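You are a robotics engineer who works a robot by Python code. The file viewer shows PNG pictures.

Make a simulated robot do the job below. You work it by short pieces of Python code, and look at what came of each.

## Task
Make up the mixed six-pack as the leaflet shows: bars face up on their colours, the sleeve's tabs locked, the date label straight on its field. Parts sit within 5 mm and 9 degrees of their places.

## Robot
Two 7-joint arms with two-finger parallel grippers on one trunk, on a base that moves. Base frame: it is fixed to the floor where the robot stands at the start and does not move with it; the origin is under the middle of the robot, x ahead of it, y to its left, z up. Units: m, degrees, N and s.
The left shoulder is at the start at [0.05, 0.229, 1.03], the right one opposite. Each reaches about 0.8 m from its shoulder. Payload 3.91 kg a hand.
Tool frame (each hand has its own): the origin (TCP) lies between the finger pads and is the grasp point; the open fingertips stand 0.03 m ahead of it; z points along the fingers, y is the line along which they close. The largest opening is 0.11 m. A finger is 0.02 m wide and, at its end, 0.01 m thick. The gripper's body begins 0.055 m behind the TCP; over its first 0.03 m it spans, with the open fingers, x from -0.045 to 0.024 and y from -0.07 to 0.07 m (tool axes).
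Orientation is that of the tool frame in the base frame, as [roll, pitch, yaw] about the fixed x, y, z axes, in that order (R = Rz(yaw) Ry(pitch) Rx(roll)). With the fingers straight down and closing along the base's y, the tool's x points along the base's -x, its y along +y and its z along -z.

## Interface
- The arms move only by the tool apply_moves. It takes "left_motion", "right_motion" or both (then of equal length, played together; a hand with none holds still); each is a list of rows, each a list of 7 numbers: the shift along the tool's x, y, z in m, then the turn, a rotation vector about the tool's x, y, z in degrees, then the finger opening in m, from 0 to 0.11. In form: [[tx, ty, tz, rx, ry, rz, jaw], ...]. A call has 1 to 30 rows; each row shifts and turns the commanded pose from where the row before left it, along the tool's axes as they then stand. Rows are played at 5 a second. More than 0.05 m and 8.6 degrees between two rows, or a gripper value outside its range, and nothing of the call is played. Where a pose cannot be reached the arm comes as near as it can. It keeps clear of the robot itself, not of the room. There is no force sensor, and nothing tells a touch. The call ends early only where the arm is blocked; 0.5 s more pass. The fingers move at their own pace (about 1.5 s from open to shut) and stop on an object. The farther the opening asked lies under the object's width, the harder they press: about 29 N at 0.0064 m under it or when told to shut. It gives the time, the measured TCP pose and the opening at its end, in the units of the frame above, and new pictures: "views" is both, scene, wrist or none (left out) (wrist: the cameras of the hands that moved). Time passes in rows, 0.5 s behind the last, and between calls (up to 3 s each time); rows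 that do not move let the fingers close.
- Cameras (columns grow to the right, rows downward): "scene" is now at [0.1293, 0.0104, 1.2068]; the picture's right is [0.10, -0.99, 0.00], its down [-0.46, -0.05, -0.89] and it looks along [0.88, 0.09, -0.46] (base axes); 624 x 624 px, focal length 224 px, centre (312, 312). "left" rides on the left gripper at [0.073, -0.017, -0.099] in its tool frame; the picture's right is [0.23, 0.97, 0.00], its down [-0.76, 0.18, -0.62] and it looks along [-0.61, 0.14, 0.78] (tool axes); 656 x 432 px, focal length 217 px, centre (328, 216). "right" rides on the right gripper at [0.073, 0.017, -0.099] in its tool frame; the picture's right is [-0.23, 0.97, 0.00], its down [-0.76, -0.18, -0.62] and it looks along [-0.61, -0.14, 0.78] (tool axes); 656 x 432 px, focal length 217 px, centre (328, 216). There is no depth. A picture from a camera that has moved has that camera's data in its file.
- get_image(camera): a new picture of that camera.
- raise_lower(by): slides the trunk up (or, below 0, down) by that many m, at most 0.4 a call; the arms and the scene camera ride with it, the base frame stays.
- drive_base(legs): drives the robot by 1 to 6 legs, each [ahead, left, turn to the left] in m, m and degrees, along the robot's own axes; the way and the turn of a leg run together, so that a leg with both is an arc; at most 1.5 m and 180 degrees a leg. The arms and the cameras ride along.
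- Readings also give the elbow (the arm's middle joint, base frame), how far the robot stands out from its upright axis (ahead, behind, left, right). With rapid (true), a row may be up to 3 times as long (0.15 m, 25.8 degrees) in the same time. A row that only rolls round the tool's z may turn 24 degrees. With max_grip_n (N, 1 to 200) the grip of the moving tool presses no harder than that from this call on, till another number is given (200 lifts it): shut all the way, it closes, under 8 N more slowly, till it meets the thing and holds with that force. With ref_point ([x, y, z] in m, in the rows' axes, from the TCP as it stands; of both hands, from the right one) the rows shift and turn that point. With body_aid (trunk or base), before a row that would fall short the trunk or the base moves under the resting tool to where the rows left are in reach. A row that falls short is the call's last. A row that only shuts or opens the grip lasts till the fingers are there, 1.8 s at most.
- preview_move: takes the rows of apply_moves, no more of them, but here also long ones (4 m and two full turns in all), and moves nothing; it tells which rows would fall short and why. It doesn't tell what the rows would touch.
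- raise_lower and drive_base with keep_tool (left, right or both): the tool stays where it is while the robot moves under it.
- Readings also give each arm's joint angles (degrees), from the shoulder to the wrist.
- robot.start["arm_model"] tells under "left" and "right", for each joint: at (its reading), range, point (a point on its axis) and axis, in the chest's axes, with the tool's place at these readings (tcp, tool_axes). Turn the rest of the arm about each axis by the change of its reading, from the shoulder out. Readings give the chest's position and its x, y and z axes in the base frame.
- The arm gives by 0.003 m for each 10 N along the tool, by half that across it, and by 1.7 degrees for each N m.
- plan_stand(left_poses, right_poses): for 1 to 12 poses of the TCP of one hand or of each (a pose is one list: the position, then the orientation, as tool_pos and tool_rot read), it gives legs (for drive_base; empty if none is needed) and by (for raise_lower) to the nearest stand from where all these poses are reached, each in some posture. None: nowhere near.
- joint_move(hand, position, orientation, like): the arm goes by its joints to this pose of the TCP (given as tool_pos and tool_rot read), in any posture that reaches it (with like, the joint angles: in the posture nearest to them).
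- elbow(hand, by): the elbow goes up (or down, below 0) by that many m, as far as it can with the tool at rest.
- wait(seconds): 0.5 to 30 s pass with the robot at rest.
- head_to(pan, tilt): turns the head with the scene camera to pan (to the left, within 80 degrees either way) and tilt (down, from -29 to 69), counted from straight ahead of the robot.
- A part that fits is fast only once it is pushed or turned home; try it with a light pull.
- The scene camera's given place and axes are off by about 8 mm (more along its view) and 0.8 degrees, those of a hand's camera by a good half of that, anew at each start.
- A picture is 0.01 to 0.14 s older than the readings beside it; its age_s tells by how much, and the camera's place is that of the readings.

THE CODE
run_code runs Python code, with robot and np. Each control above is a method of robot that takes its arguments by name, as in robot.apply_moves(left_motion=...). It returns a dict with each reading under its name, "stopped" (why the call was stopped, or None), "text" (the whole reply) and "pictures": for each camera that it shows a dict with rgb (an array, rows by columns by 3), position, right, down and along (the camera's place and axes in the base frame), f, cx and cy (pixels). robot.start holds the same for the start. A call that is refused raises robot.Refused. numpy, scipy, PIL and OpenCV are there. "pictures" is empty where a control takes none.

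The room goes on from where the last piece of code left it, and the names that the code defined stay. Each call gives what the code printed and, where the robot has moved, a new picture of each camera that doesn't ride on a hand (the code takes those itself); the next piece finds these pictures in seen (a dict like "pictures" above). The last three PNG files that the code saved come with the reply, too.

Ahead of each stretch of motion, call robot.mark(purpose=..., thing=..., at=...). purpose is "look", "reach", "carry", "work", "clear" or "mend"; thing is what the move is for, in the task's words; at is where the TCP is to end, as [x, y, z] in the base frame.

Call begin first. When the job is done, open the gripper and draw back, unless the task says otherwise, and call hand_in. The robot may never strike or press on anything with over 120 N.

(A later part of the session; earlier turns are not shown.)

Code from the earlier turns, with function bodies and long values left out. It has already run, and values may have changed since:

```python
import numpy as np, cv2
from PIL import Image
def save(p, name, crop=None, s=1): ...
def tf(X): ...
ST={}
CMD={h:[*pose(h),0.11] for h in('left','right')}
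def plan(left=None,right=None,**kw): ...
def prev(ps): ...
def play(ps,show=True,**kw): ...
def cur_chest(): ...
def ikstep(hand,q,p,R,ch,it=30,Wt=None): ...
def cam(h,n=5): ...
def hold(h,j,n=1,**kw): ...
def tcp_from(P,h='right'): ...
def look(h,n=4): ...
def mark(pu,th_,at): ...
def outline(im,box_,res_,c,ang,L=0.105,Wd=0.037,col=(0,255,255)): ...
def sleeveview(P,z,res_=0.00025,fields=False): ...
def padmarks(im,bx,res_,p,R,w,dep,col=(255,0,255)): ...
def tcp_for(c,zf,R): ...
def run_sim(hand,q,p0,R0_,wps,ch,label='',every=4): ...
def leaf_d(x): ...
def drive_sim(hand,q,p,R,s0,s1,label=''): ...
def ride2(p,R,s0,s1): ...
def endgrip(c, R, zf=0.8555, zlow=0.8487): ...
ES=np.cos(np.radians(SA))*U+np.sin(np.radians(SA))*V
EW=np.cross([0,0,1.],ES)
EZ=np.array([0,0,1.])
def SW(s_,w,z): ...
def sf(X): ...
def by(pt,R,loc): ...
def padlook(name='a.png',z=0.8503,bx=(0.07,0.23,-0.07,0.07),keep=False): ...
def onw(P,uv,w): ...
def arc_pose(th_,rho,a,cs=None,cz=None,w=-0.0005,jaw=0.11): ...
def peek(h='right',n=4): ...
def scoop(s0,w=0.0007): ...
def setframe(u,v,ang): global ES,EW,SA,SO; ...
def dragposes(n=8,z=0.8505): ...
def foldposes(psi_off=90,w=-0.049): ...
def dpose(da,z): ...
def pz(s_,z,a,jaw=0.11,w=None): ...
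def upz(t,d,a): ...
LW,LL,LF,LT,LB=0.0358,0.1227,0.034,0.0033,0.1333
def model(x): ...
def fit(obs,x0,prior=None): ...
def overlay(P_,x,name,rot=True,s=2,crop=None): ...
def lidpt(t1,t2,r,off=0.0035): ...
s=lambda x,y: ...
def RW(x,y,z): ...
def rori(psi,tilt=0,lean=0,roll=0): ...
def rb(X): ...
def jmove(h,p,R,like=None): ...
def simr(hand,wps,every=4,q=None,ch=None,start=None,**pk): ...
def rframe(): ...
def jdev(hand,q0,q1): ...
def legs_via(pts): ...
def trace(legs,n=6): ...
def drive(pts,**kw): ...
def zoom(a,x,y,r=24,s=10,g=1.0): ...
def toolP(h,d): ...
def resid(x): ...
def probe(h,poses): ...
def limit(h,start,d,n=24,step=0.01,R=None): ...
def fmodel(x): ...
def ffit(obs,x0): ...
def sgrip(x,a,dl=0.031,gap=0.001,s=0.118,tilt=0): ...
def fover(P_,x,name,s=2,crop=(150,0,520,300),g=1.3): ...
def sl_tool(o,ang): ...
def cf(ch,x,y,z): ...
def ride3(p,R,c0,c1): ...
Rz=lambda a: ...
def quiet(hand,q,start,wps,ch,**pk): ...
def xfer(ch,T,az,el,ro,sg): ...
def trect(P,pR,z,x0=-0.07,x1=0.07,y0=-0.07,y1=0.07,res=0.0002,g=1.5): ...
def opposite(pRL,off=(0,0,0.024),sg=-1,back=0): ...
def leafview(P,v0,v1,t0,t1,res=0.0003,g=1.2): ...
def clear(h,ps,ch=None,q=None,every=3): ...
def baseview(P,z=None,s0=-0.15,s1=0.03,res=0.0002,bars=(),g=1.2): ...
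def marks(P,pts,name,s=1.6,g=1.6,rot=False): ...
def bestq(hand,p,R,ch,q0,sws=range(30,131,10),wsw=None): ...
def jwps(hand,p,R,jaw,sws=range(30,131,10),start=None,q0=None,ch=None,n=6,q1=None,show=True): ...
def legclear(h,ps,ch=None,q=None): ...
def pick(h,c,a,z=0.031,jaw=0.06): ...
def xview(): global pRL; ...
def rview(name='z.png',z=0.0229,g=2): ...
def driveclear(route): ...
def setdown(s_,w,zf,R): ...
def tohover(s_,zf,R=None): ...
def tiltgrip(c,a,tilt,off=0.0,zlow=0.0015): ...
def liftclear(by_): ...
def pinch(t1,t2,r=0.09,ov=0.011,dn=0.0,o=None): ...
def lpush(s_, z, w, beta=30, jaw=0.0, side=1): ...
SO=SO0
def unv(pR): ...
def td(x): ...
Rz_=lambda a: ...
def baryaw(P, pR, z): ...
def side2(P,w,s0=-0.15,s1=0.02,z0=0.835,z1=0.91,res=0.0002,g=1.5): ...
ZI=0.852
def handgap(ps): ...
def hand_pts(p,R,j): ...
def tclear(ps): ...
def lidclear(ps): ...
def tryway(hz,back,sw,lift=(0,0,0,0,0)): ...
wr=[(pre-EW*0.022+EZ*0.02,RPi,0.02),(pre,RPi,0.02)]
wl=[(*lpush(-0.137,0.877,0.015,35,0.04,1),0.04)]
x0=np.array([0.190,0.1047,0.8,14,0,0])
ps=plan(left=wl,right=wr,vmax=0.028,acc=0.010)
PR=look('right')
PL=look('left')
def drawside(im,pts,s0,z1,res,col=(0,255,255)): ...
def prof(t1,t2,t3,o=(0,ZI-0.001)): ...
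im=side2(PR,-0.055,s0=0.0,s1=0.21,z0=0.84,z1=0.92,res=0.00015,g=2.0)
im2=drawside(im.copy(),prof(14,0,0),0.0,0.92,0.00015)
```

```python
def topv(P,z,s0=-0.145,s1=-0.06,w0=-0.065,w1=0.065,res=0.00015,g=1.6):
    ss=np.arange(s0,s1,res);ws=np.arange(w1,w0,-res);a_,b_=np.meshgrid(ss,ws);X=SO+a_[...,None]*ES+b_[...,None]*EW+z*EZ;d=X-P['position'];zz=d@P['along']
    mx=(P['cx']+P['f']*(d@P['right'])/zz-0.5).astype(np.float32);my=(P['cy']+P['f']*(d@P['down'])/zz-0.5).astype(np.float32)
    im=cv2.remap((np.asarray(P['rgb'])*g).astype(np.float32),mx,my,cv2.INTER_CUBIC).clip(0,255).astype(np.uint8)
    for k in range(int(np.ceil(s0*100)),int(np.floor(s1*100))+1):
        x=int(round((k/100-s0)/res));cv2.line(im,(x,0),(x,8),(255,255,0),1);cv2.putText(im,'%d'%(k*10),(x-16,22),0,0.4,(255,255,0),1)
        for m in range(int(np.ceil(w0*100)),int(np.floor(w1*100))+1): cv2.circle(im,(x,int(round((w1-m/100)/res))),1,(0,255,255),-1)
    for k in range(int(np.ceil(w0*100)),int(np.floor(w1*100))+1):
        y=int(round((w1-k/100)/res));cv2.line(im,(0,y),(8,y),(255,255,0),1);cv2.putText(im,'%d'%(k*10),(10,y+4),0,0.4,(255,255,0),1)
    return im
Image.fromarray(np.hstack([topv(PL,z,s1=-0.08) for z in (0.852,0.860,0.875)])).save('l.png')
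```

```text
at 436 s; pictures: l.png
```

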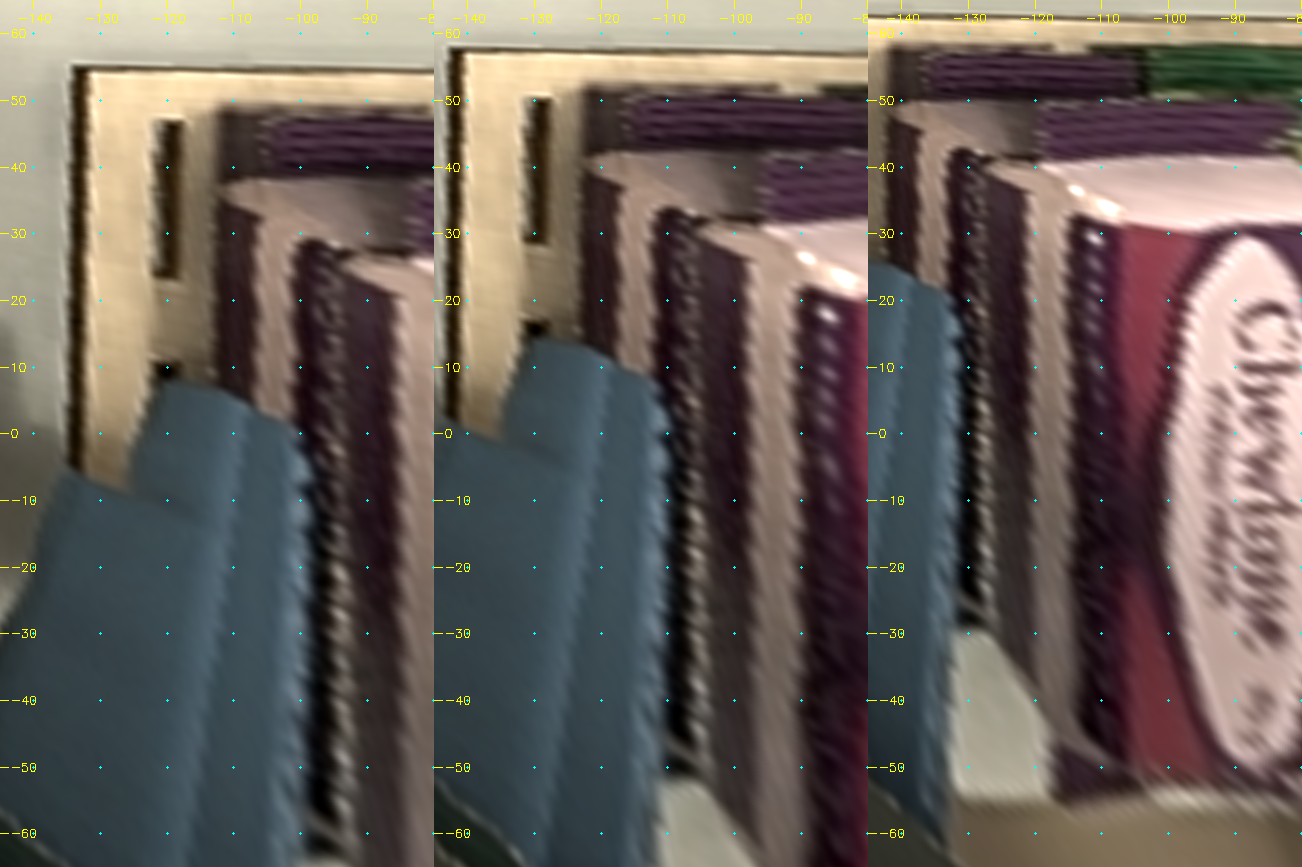

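```python
O1=SW(0.001,0,ZI-0.0012)
pp,RPi=pinch(14.3,0,r=0.10,ov=0.010,o=O1)
wr=[(pp,RPi,0.016,0.014)]
pl,Rl=lpush(-0.1215,0.8575,0.012,35,0.04,1)
pm,_=lpush(-0.1235,0.866,0.0125,35,0.04,1)
wl=[(pm,Rl,0.04,0.010),(pl,Rl,0.04,0.005)]
ps=plan(left=wl,right=wr,acc=0.006,blend=0.005)
print(len(ps['right']),tclear(ps['right']),[sf(p).tolist() for p,_,_ in ps['left']])
mark('reach','lid of the sleeve',pp)
r=play(ps)
PR,pRr=peek('right');PL,pRl=peek('left')
print(sf(pRr[0]),sf(CMD['right'][0]),sf(pRl[0]),sf(CMD['left'][0]))
save(PR,'r.png',crop=(230,40,430,290),s=4)
save(PL,'l.png',crop=(240,80,440,260),s=5)
```

```text
5 [0.01, 0.009, 0.009, 0.009, 0.009] [[-0.1467, 0.0138, 0.9088], [-0.1402, 0.013, 0.9029], [-0.1366, 0.0125, 0.8984], [-0.1351, 0.0122, 0.8941], [-0.1344, 0.012, 0.8909]]
left at [0.0566 0.1168 0.8949] err mm [1.1 2.  4. ] deg 0.33 w 0.0395 elbow [-0.306 -0.074  0.884] [34.4, 22.6, -24.5, 94.7, 68.6, -71.7, -126.8] t 436.9
right at [0.3245 0.0316 0.8861] err mm [ 0.9 -0.3  1.8] deg 0.19 w 0.0173 elbow [ 0.431 -0.425  0.972] [40.5, 55.0, -69.7, 102.8, -60.9, -27.7, 18.5] t 436.9
[ 0.1344 -0.0747  0.8852] [ 0.1326 -0.0747  0.8843] [-0.1353  0.0133  0.8933] [-0.1344  0.012   0.8909]
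at 437 s; pictures: scene, r.png, l.png
```

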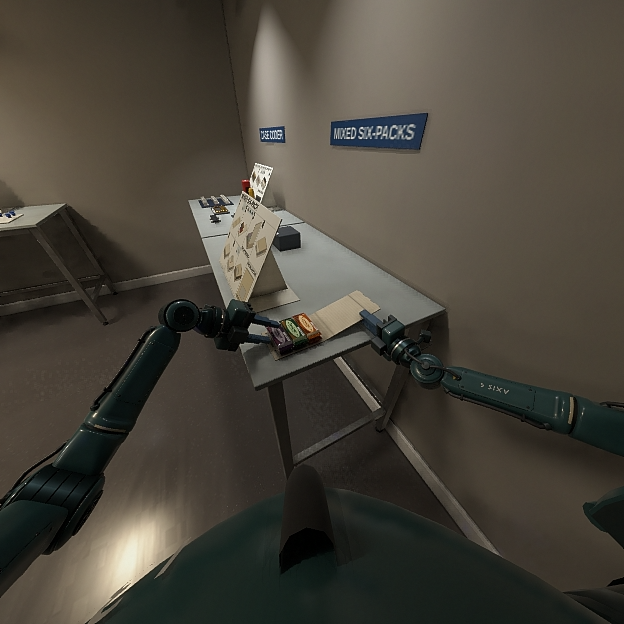

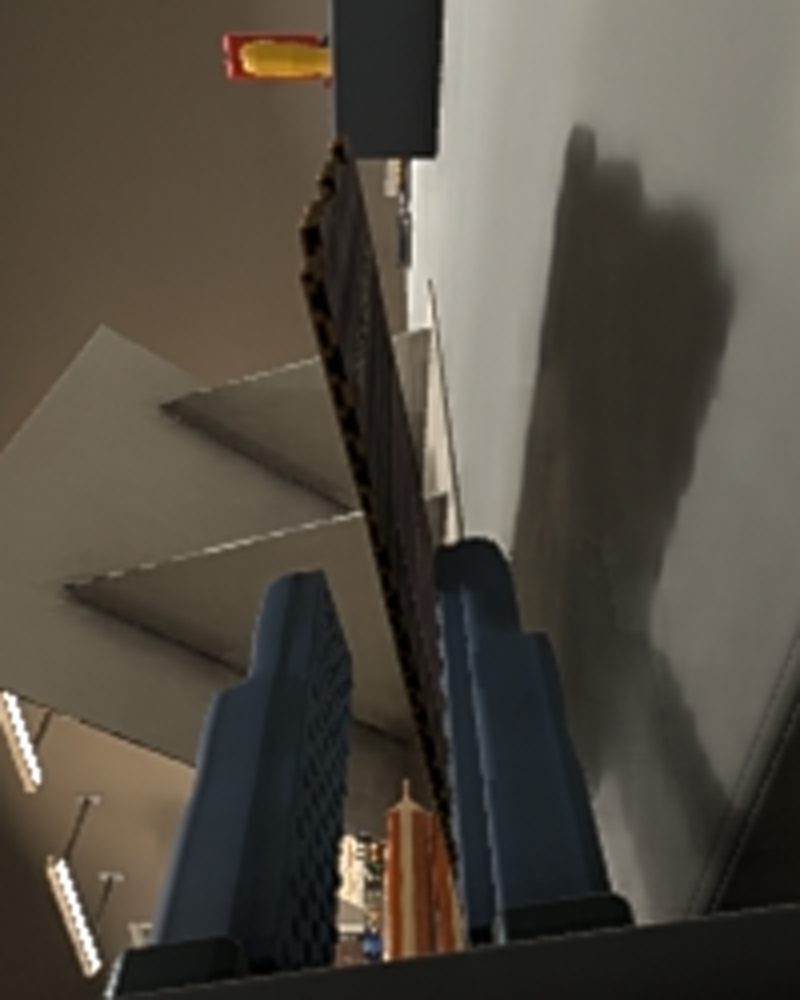

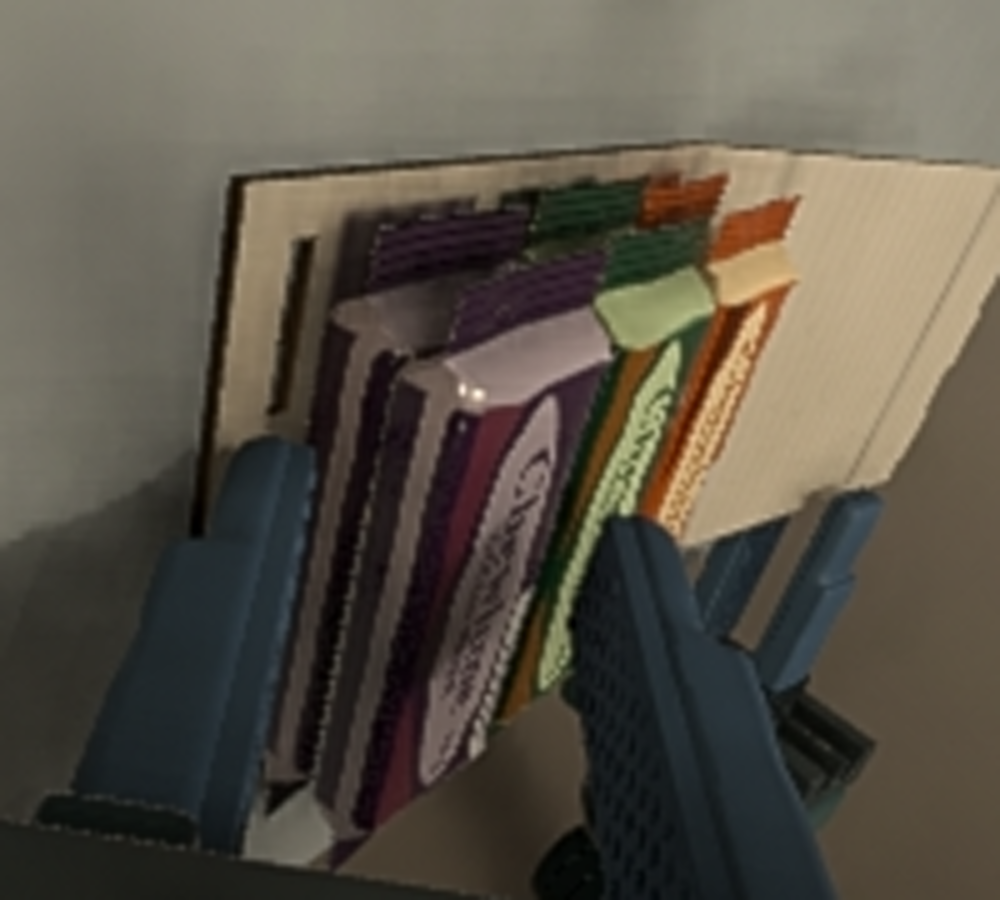

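```python
r=hold('right',0.0,n=1)
PR,pRr=peek('right');PL,pRl=peek('left');PS=robot.get_image(camera='scene')['pictures']['scene']
print(sf(pRr[0]),sf(CMD['right'][0]),sf(pRl[0]),sf(CMD['left'][0]))
def lidv(P,t1,t2,r0=0.0,r1=0.17,w0=-0.08,w1=0.065,res=0.0002,g=1.4,dn=0.001,o=None):
    o=O1 if o is None else o;a,T=np.radians(t1),np.radians(t1+t2);d=np.cos(T)*ES+np.sin(T)*EZ;nin=-np.sin(T)*ES+np.cos(T)*EZ
    c=o+LW*(np.cos(a)*ES+np.sin(a)*EZ)+dn*nin
    rs=np.arange(r0,r1,res);ws=np.arange(w1,w0,-res);a_,b_=np.meshgrid(rs,ws);X=c+a_[...,None]*d+b_[...,None]*EW;dd=X-P['position'];zz=dd@P['along']
    mx=(P['cx']+P['f']*(dd@P['right'])/zz-0.5).astype(np.float32);my=(P['cy']+P['f']*(dd@P['down'])/zz-0.5).astype(np.float32)
    im=cv2.remap((np.asarray(P['rgb'])*g).astype(np.float32),mx,my,cv2.INTER_CUBIC).clip(0,255).astype(np.uint8)
    for k in range(int(np.ceil(r0*100)),int(np.floor(r1*100))+1):
        x=int(round((k/100-r0)/res));cv2.putText(im,'%d'%(k*10),(x-12,22),0,0.4,(255,255,0),1)
        for m in range(int(np.ceil(w0*100)),int(np.floor(w1*100))+1): cv2.circle(im,(x,int(round((w1-m/100)/res))),1,(0,255,255),-1)
    for k in range(int(np.ceil(w0*100)),int(np.floor(w1*100))+1):
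        y=int(round((w1-k/100)/res));cv2.putText(im,'%d'%(k*10),(4,y+4),0,0.4,(255,255,0),1)
    return im
Image.fromarray(np.hstack([lidv(PL,14.6,0,r0=0.04),lidv(PS,14.6,0,r0=0.04)])).save('l.png')
save(PR,'r.png',crop=(230,40,430,290),s=4)
```

```text
right at [0.3241 0.0313 0.8857] err mm [ 0.5 -0.6  1.4] deg 0.25 w 0.002 elbow [ 0.432 -0.425  0.971] [40.4, 55.0, -69.7, 102.8, -61.1, -27.8, 18.6] t 437.5
[ 0.134  -0.0751  0.8848] [ 0.1326 -0.0747  0.8843] [-0.1351  0.0133  0.8932] [-0.1344  0.012   0.8909]
at 438 s; pictures: scene, l.png, r.png
```

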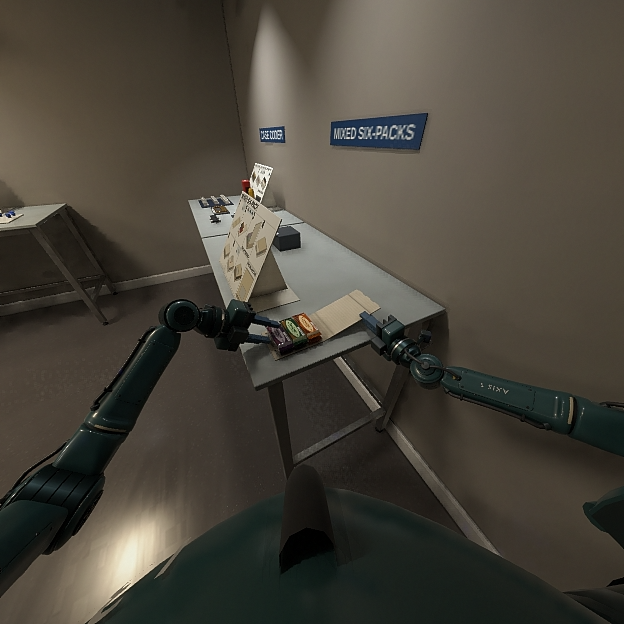

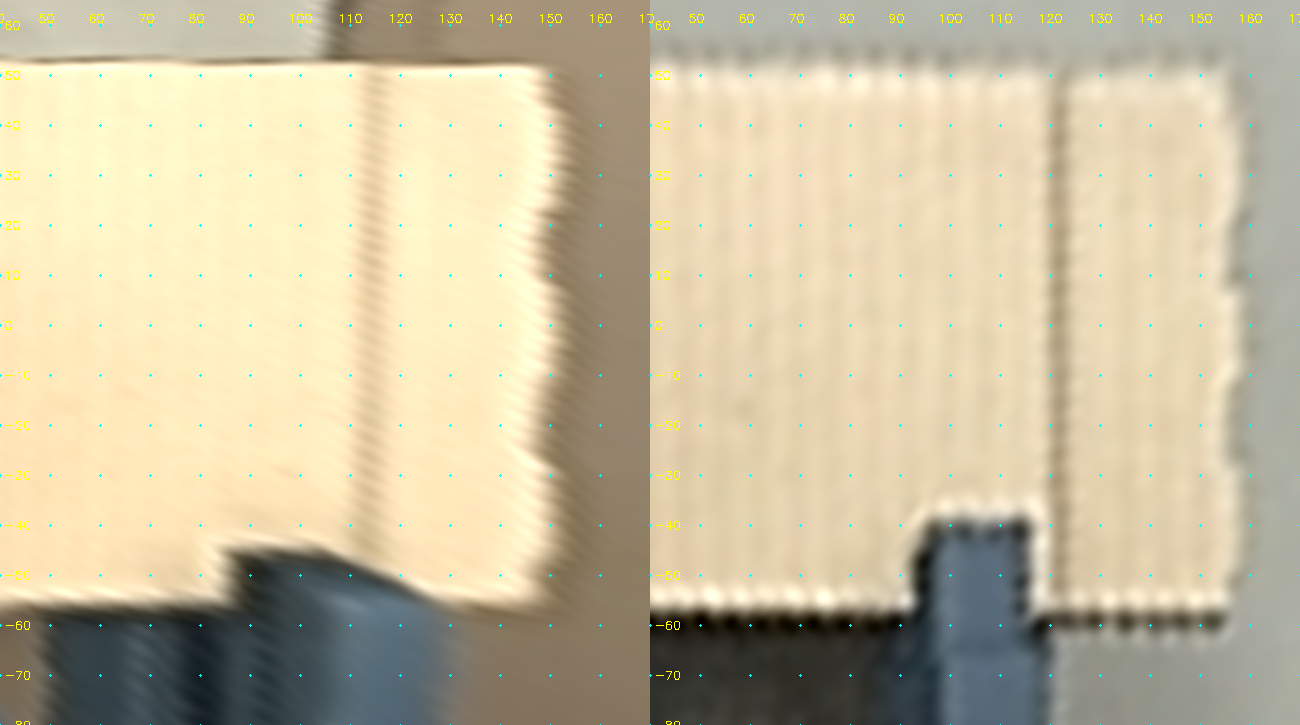

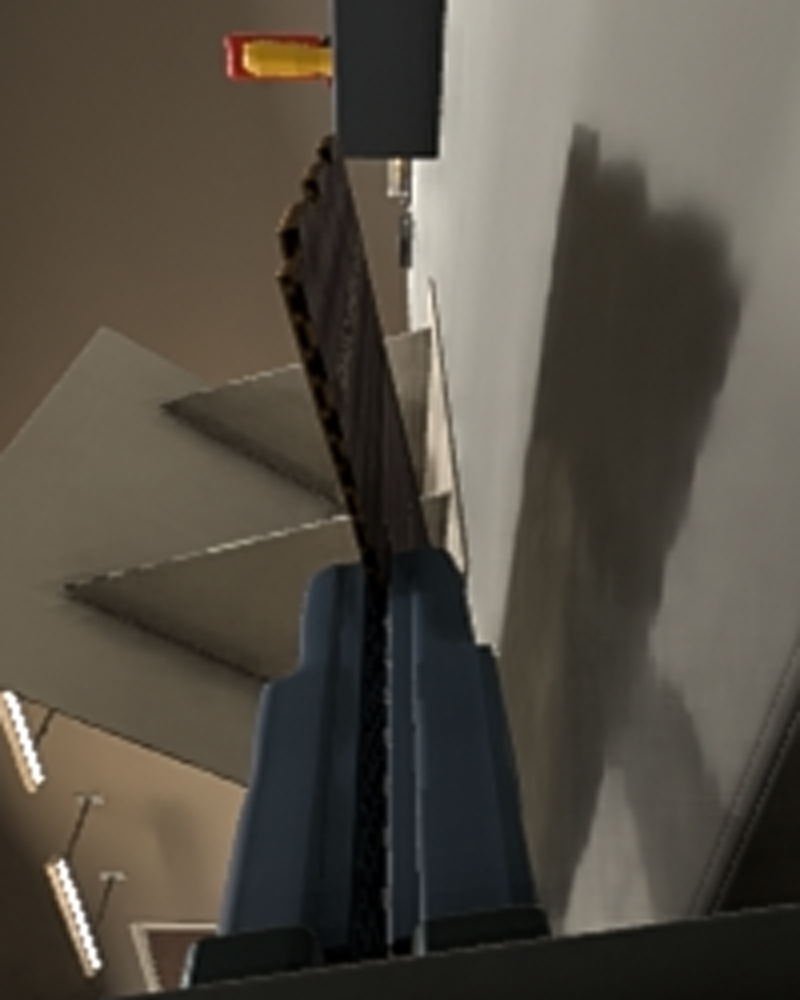

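```python
O1=SW(-0.0005,0,0.851);RG=0.103
def pz(t1,t2,dz=0.0,ds=0.0,dw=0.0):
    p,R=pinch(t1,t2,RG,0.010,o=O1);return p+dz*EZ+ds*ES+dw*EW,R
from scipy.interpolate import PchipInterpolator
KT=np.array([14.3,50,92,130,156,177]);K1=np.array([14.3,34,56,75,86,90]);f1=PchipInterpolator(KT,K1)
def foldrows(Ta,Tb,n,dz=0.0008,ease=(True,True)):
    t=np.linspace(0,1,400);v=np.minimum(1,np.minimum(0.25+t*5 if ease[0] else 1,0.25+(1-t)*5 if ease[1] else 1))*np.ones_like(t);tt=np.r_[0,np.cumsum(1/v[1:])];tt/=tt[-1]
    Ts=Ta+(Tb-Ta)*np.interp(np.arange(1,n+1)/n,tt,t)
    return [(*pz(float(f1(T)),T-float(f1(T)),dz),0.0) for T in Ts],Ts
rw,Ts=foldrows(14.3,130,20)
print(Ts.round(0))
print([sf(p)[[0,2]].round(4).tolist() for p,_,_ in rw[::3]])
print(tclear(rw))
r=prev({'right':rw})
q=np.array(ST['right_joint angles'],float);ch=cur_chest()
rw2,Ts2=foldrows(130,177,10)
for i,(p,R,_) in enumerate(rw+rw2):
    q0=q;q,e,pts=ikstep('right',q,p,R,ch)
    if i%3==0 or i==29: print(i,q.round(0),round(e,4),tf(pts[3]))
```

```text
[ 16.  19.  24.  29.  36.  44.  51.  58.  65.  73.  80.  87.  94. 102.
 109. 116. 121. 125. 128. 130.]
[[0.1328, 0.8906], [0.1225, 0.9158], [0.0941, 0.9519], [0.0552, 0.9758], [0.0111, 0.9846], [-0.0321, 0.9777], [-0.054, 0.9675]]
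[0.022, 0.022, 0.023, 0.023, 0.023, 0.025, 0.033, 0.043, 0.055, 0.066, 0.078, 0.088, 0.088, 0.08, 0.071, 0.062, 0.056, 0.05, 0.047, 0.044]
every row is in reach
0 [ 41.  55. -70. 103. -60. -28.  16.] 0.0 [ 0.432 -0.427  0.975]
3 [ 48.  57. -75. 108. -51. -31.  -3.] 0.0 [ 0.44  -0.421  0.993]
6 [ 58.  57. -83. 115. -40. -37. -32.] 0.0 [ 0.447 -0.405  1.019]
9 [ 67.  54. -91. 120. -32. -46. -58.] 0.0 [ 0.446 -0.378  1.036]
12 [ 73.  48. -98. 123. -28. -55. -82.] 0.0 [ 0.436 -0.341  1.046]
15 [  77.   40. -104.  123.  -28.  -65. -102.] 0.0 [ 0.417 -0.3    1.052]
18 [  78.   35. -108.  122.  -28.  -70. -112.] 0.0 [ 0.403 -0.278  1.053]
21 [  79.   32. -111.  121.  -28.  -72. -118.] 0.0 [ 0.392 -0.264  1.053]
24 [  79.   25. -116.  118.  -29.  -78. -131.] 0.0 [ 0.369 -0.238  1.052]
27 [  80.   19. -123.  114.  -30.  -81. -143.] 0.0 [ 0.347 -0.22   1.051]
29 [  80.   18. -125.  112.  -31.  -82. -147.] 0.0 [ 0.341 -0.215  1.05 ]
at 438 s; pictures: scene
```

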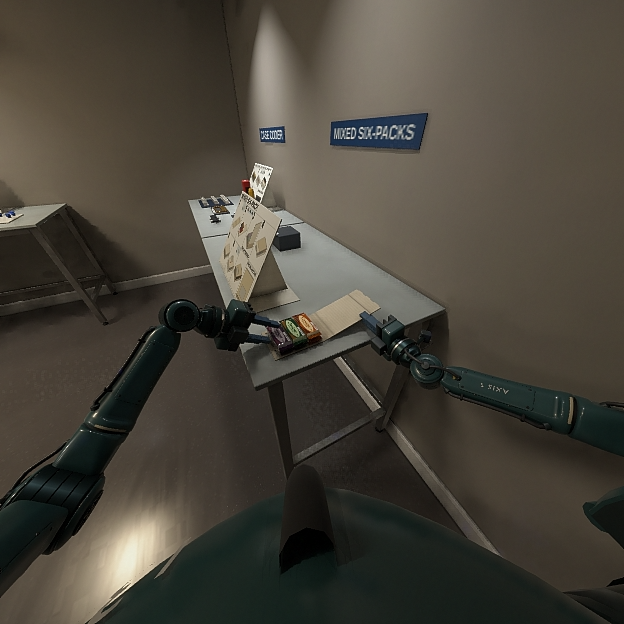

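```python
rw,Ts=foldrows(14.3,60,9)
print(Ts.round(0))
mark('work','fold the sleeve: wall and lid',pz(90,87)[0])
r=play({'right':rw})
def chk(t1,t2,t3=0,uv=(0.1895,0.1047,0.8)):
    global PR,PL,PS,pRr,pRl
    PR,pRr=peek('right');PL,pRl=peek('left');PS=robot.get_image(camera='scene')['pictures']['scene']
    print('R',sf(pRr[0]),sf(CMD['right'][0]),'L',sf(pRl[0]),sf(CMD['left'][0]))
    x=np.array([*uv,t1,t2,t3]);overlay(PR,x,'r.png',rot=False,s=2);overlay(PL,x,'l.png',rot=False,s=3,crop=(200,20,560,300));overlay(PS,x,'s.png',rot=False,s=6,crop=(230,250,400,375))
chk(float(f1(60)),60-float(f1(60)))
```

```text
[17. 21. 28. 34. 41. 47. 53. 58. 60.]
right at [0.2714 0.0306 0.9637] err mm [ 1.7 -0.5  0. ] deg 0.48 w 0.002 elbow [ 0.448 -0.394  1.024] [62.6, 56.4, -87.1, 117.4, -34.7, -40.8, -44.0] t 439.6
R [ 0.0781 -0.0748  0.964 ] [ 0.0787 -0.0747  0.9637] L [-0.1341  0.0141  0.8926] [-0.1344  0.012   0.8909]
at 440 s; pictures: scene, r.png, l.png, s.png
```

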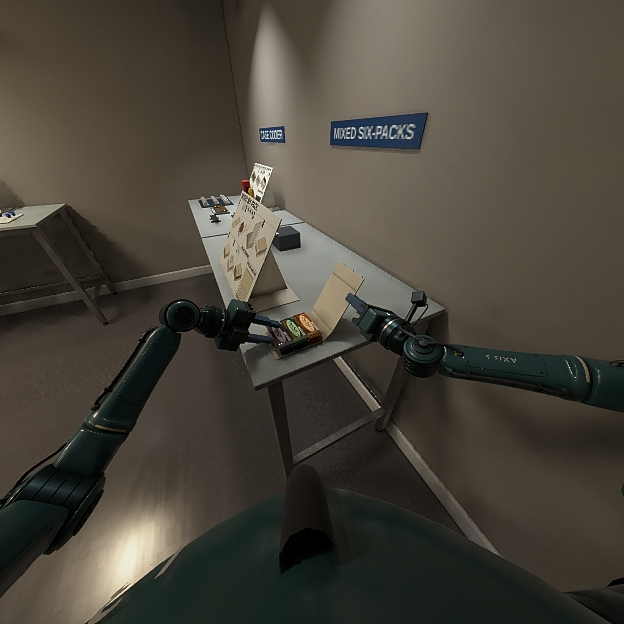

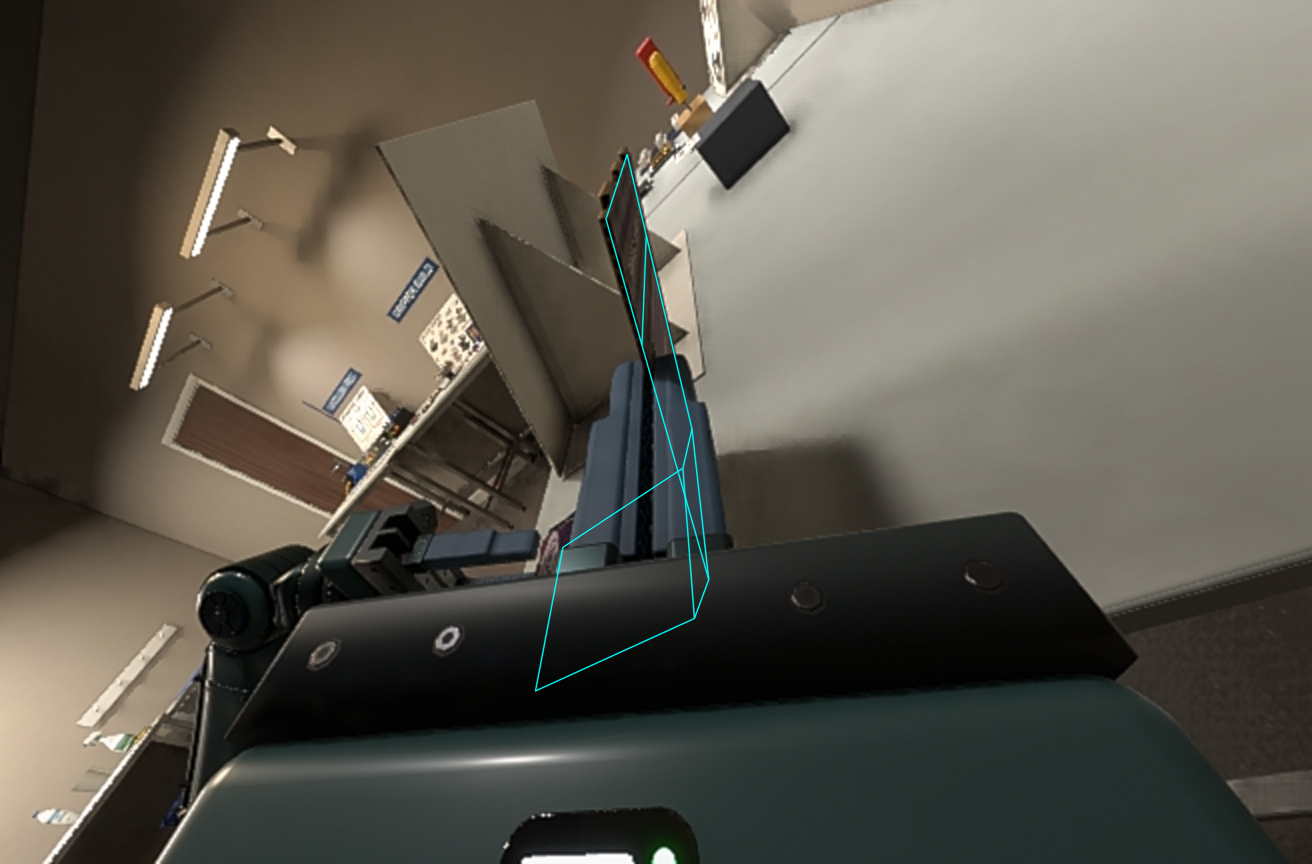

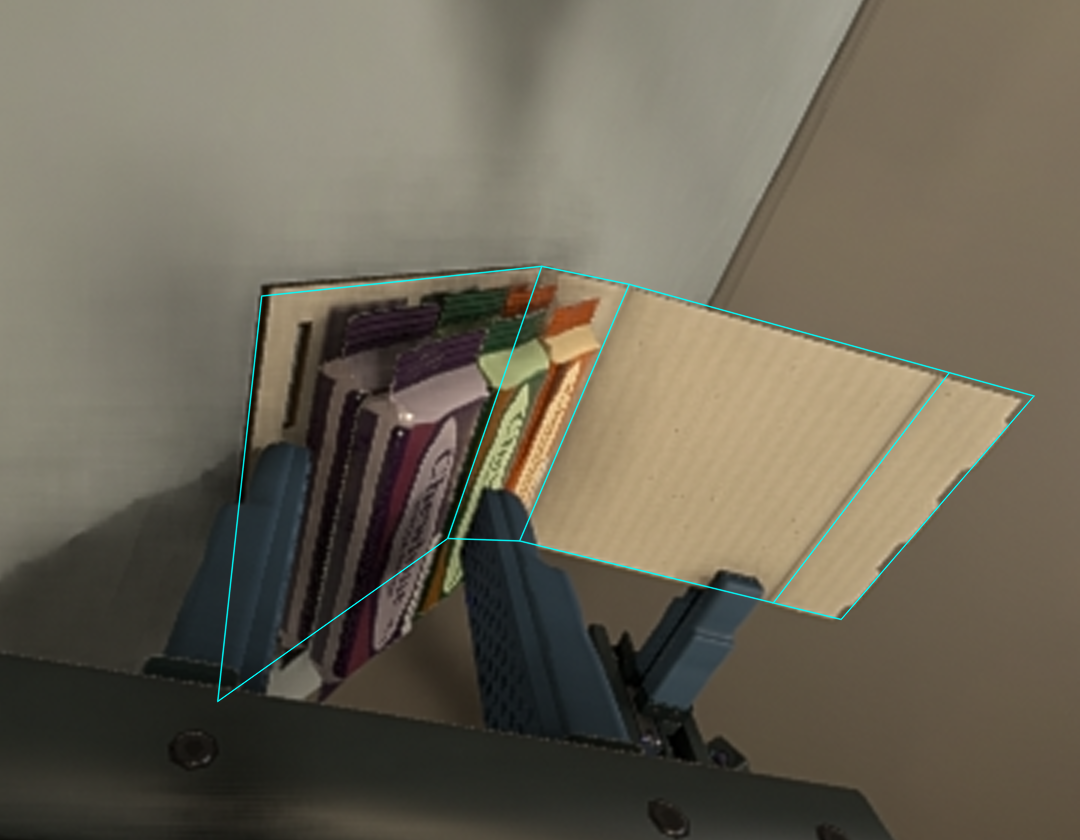

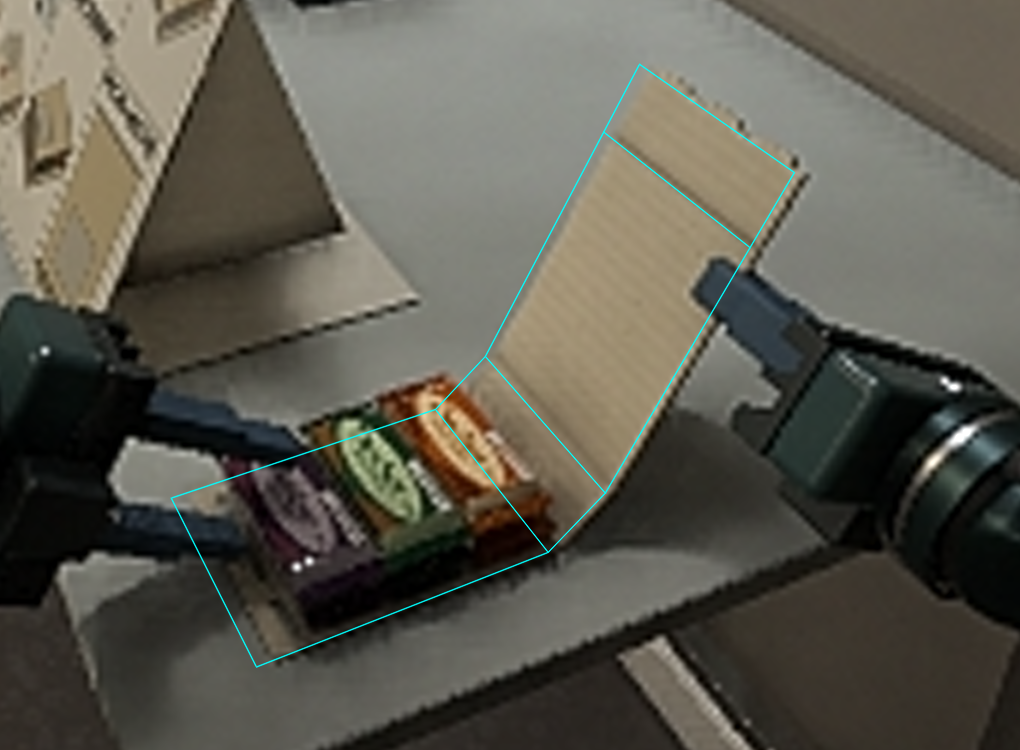

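```python
rw,Ts=foldrows(60,148,15)
print(Ts.round(0))
r=play({'right':rw})
chk(float(f1(148)),148-float(f1(148)))
```

```text
[ 62.  66.  71.  79.  86.  93. 101. 108. 115. 123. 130. 137. 142. 146.
 148.]
right at [0.1077 0.0303 0.9416] err mm [ 0.3  1.5 -0.3] deg 0.77 w 0.002 elbow [ 0.375 -0.241  1.057] [79.9, 26.4, -114.7, 119.1, -27.8, -77.2, -127.2] t 442.9
R [-0.0843 -0.0733  0.9425] [-0.0837 -0.0747  0.9419] L [-0.1339  0.0139  0.8925] [-0.1344  0.012   0.8909]
at 443 s; pictures: scene, r.png, l.png, s.png
```

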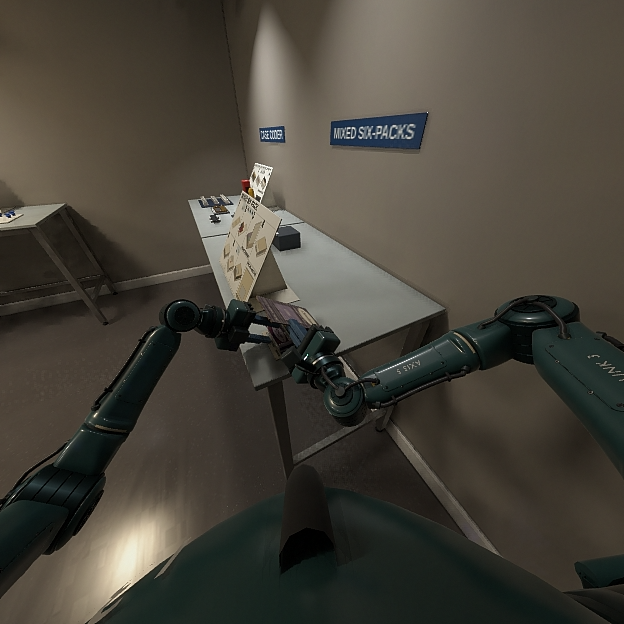

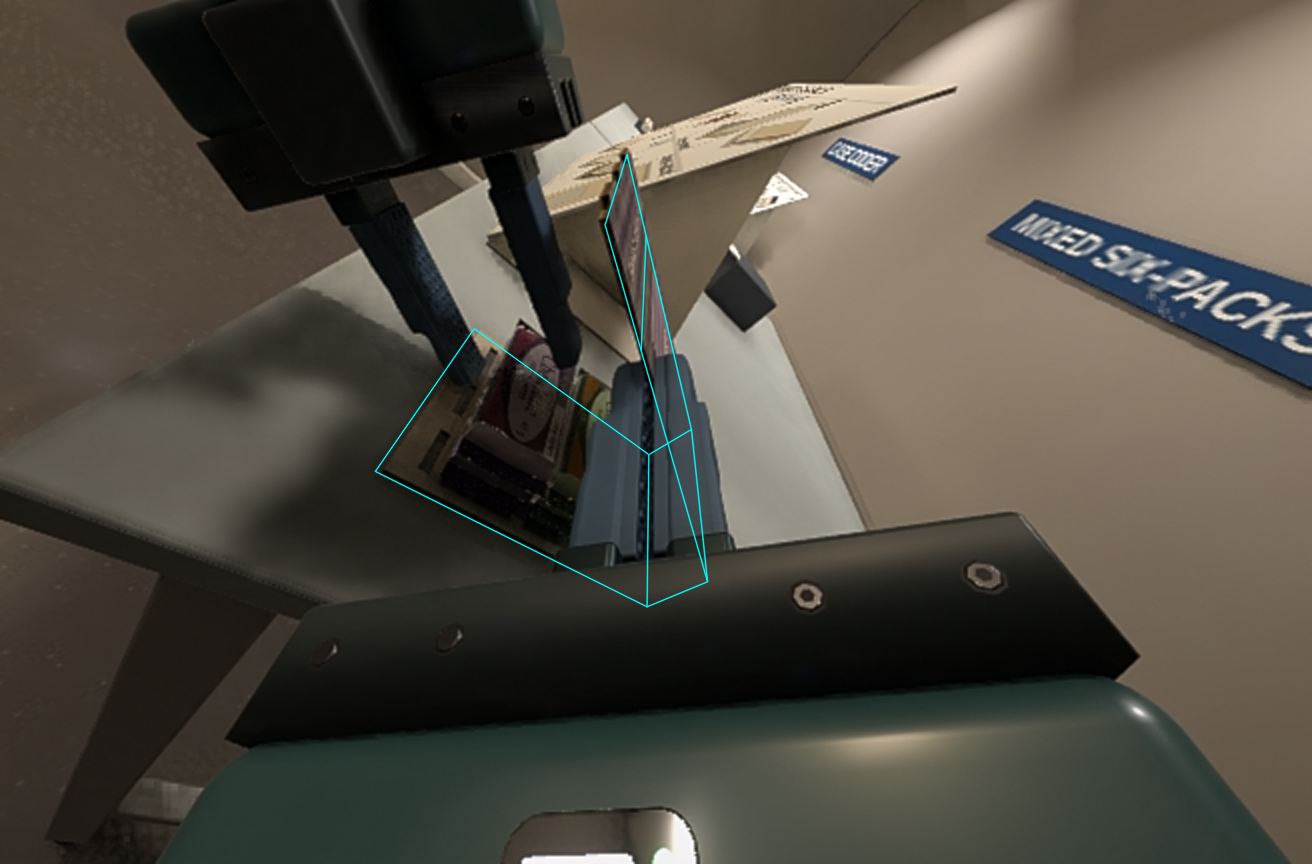

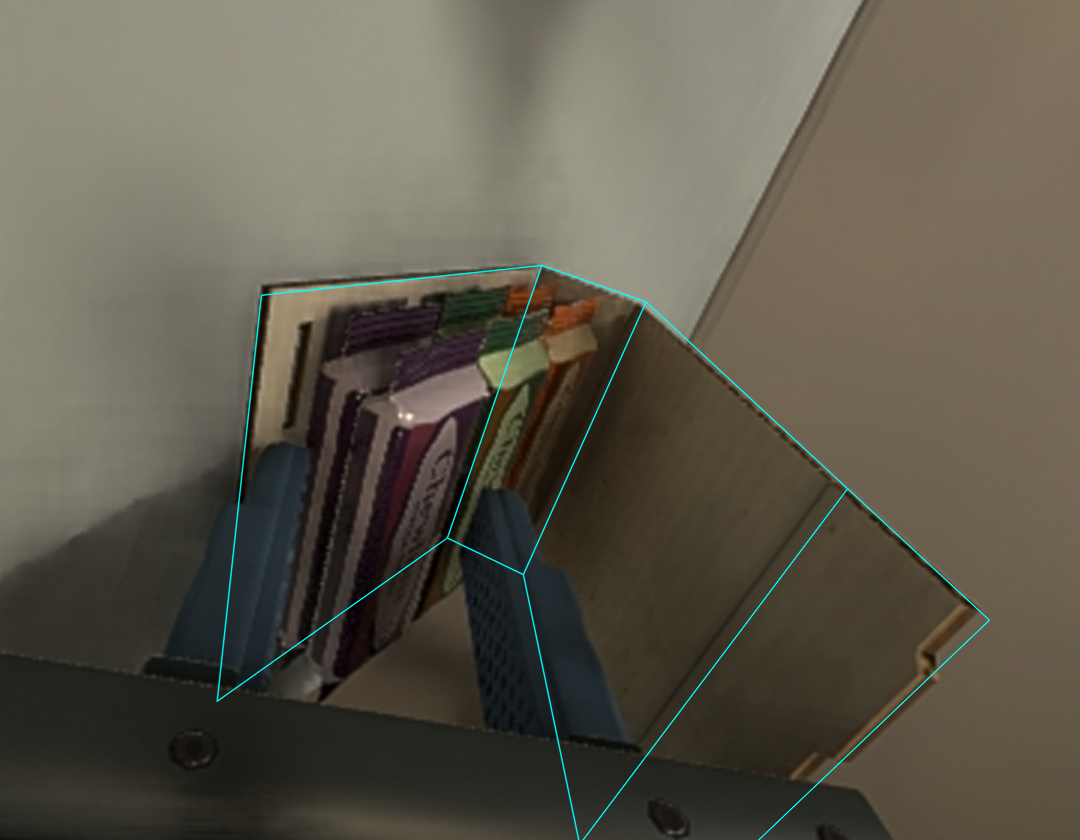

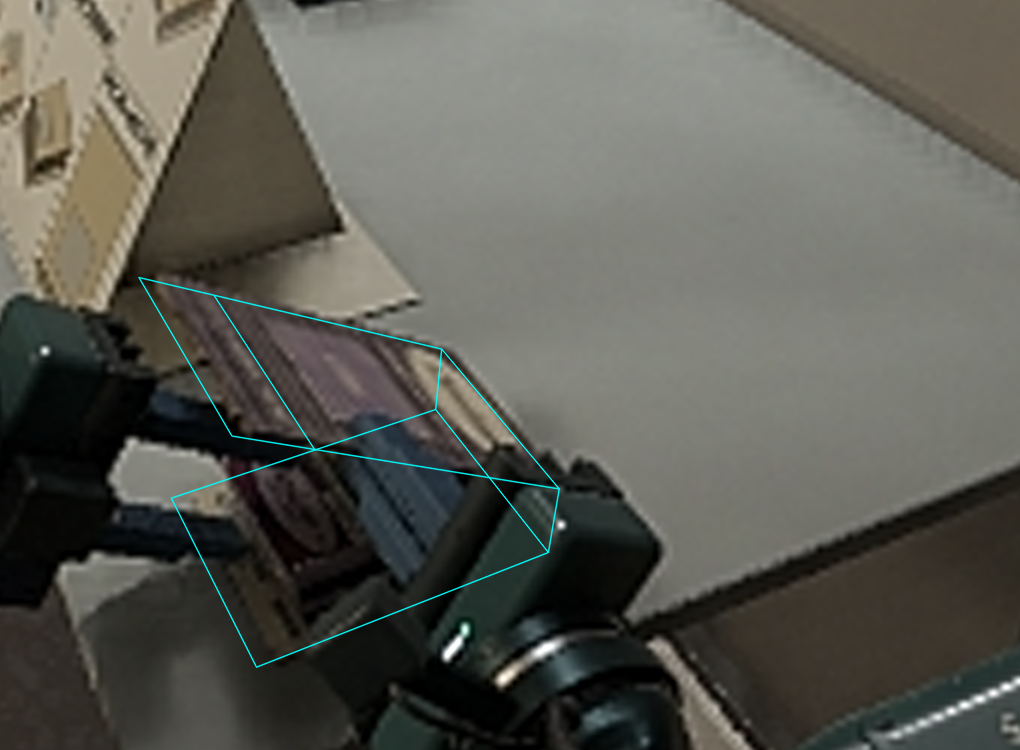

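```python
def curve(keys,n):
    K=np.array(keys,float);f=PchipInterpolator(K[:,0],K[:,1:]);return f(np.arange(1,n+1))
N=16
Lk=curve([[0,-0.1215,0.8575,0.012,0.04],[2,-0.1235,0.867,0.012,0.04],[4,-0.155,0.889,0.009,0.04],[6,-0.186,0.912,0.004,0.04],[8,-0.192,0.923,0.0,0.034],[10,-0.185,0.927,-0.005,0.034],[13,-0.158,0.920,-0.011,0.034],[16,-0.1455,0.909,-0.012,0.034]],N)
Rk=curve([[0,148],[2,148.3],[5,151],[7,157],[10,172],[12,176.8],[13,177.5],[16,177.5]],N)[:,0]
KT2=np.array([130,156,177.5,180]);K12=np.array([75,86,89,89]);f2=PchipInterpolator(KT2,K12)
wlp=[(*lpush(s_,z,w,35,j,1),(0.04 if i<6 else 0.034)) for i,(s_,z,w,j) in enumerate(Lk)]
wrp=[(*pz(float(f1(T)) if T<156 else float(f2(T)),T-(float(f1(T)) if T<156 else float(f2(T))),0.0005),0.0) for T in Rk]
def seg_d(p,a,b):
    t=np.clip((p-a)@(b-a)/((b-a)@(b-a)),0,1);return np.linalg.norm(p-a-t*(b-a))
def lfing(p,R,j):
    K=[]
    for s_ in(-1,1):
        for z in np.linspace(0.0297,-0.055,30): K+=[[0,s_*j/2,z],[0,s_*(j/2+(0.01 if z>0.006 else 0.016 if z>-0.04 else 0.022)),z]]
    K+=[[0,y,-0.055] for y in np.linspace(-0.07,0.07,30)]
    X=np.array(K)@R.T+p;return np.array([[(x-SO)@ES,x[2]] for x in X])
for i in range(N):
    T=Rk[i];t1=float(f1(T)) if T<156 else float(f2(T));c=prof(t1,T-t1,0,o=(-0.0005,0.851));e=c[4]+(c[4]-c[3])/LF*0.0033
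    F=lfing(*wlp[i]);print(i,round(T,1),round(min(seg_d(p,c[2],e) for p in F),4),end=' | ')
ps={'left':wlp,'right':wrp};print(handgap(ps));r=prev(ps)
```

```text
0 148.1 0.0132 | 1 148.3 0.0179 | 2 148.8 0.0213 | 3 149.7 0.0197 | 4 151.0 0.0222 | 5 153.4 0.0175 | 6 157.0 0.0199 | 7 161.8 0.026 | 8 167.5 0.0344 | 9 172.0 0.0323 | 10 174.9 0.0289 | 11 176.8 0.0229 | 12 177.5 0.0185 | 13 177.5 0.0149 | 14 177.5 0.0114 | 15 177.5 0.0074 | [0.065, 0.062, 0.06, 0.064, 0.075, 0.085, 0.09, 0.091, 0.089, 0.088, 0.083, 0.077, 0.071, 0.065, 0.061, 0.057]
every row is in reach
at 443 s; pictures: scene
```

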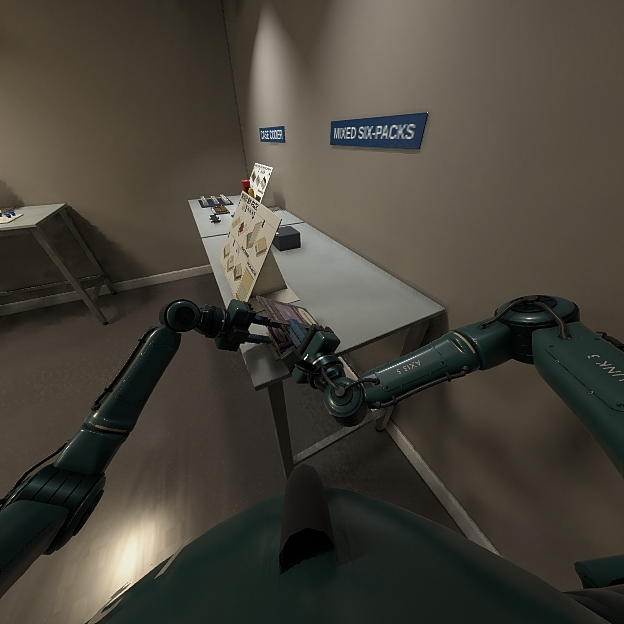

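```python
mark('work','fold the sleeve: lid and flap',wrp[-1][0])
r=play(ps)
chk(89,88.5)
```

```text
left at [0.0322 0.0916 0.9399] err mm [ 2.1  1.2 -0.1] deg 0.37 w 0.0342 elbow [-0.327 -0.069  0.892] [34.5, 26.8, -22.1, 105.0, 71.0, -76.6, -119.2] t 446.5
right at [0.0877 0.0302 0.8925] err mm [-0.5  1.6  0.7] deg 0.5 w 0.002 elbow [ 0.34  -0.215  1.052] [80.4, 17.5, -125.2, 112.1, -30.0, -83.1, -146.7] t 446.5
R [-0.102  -0.0744  0.892 ] [-0.1028 -0.0747  0.8918] L [-0.1588 -0.0117  0.9389] [-0.1601 -0.012   0.94  ]
at 447 s; pictures: scene, r.png, l.png, s.png
```

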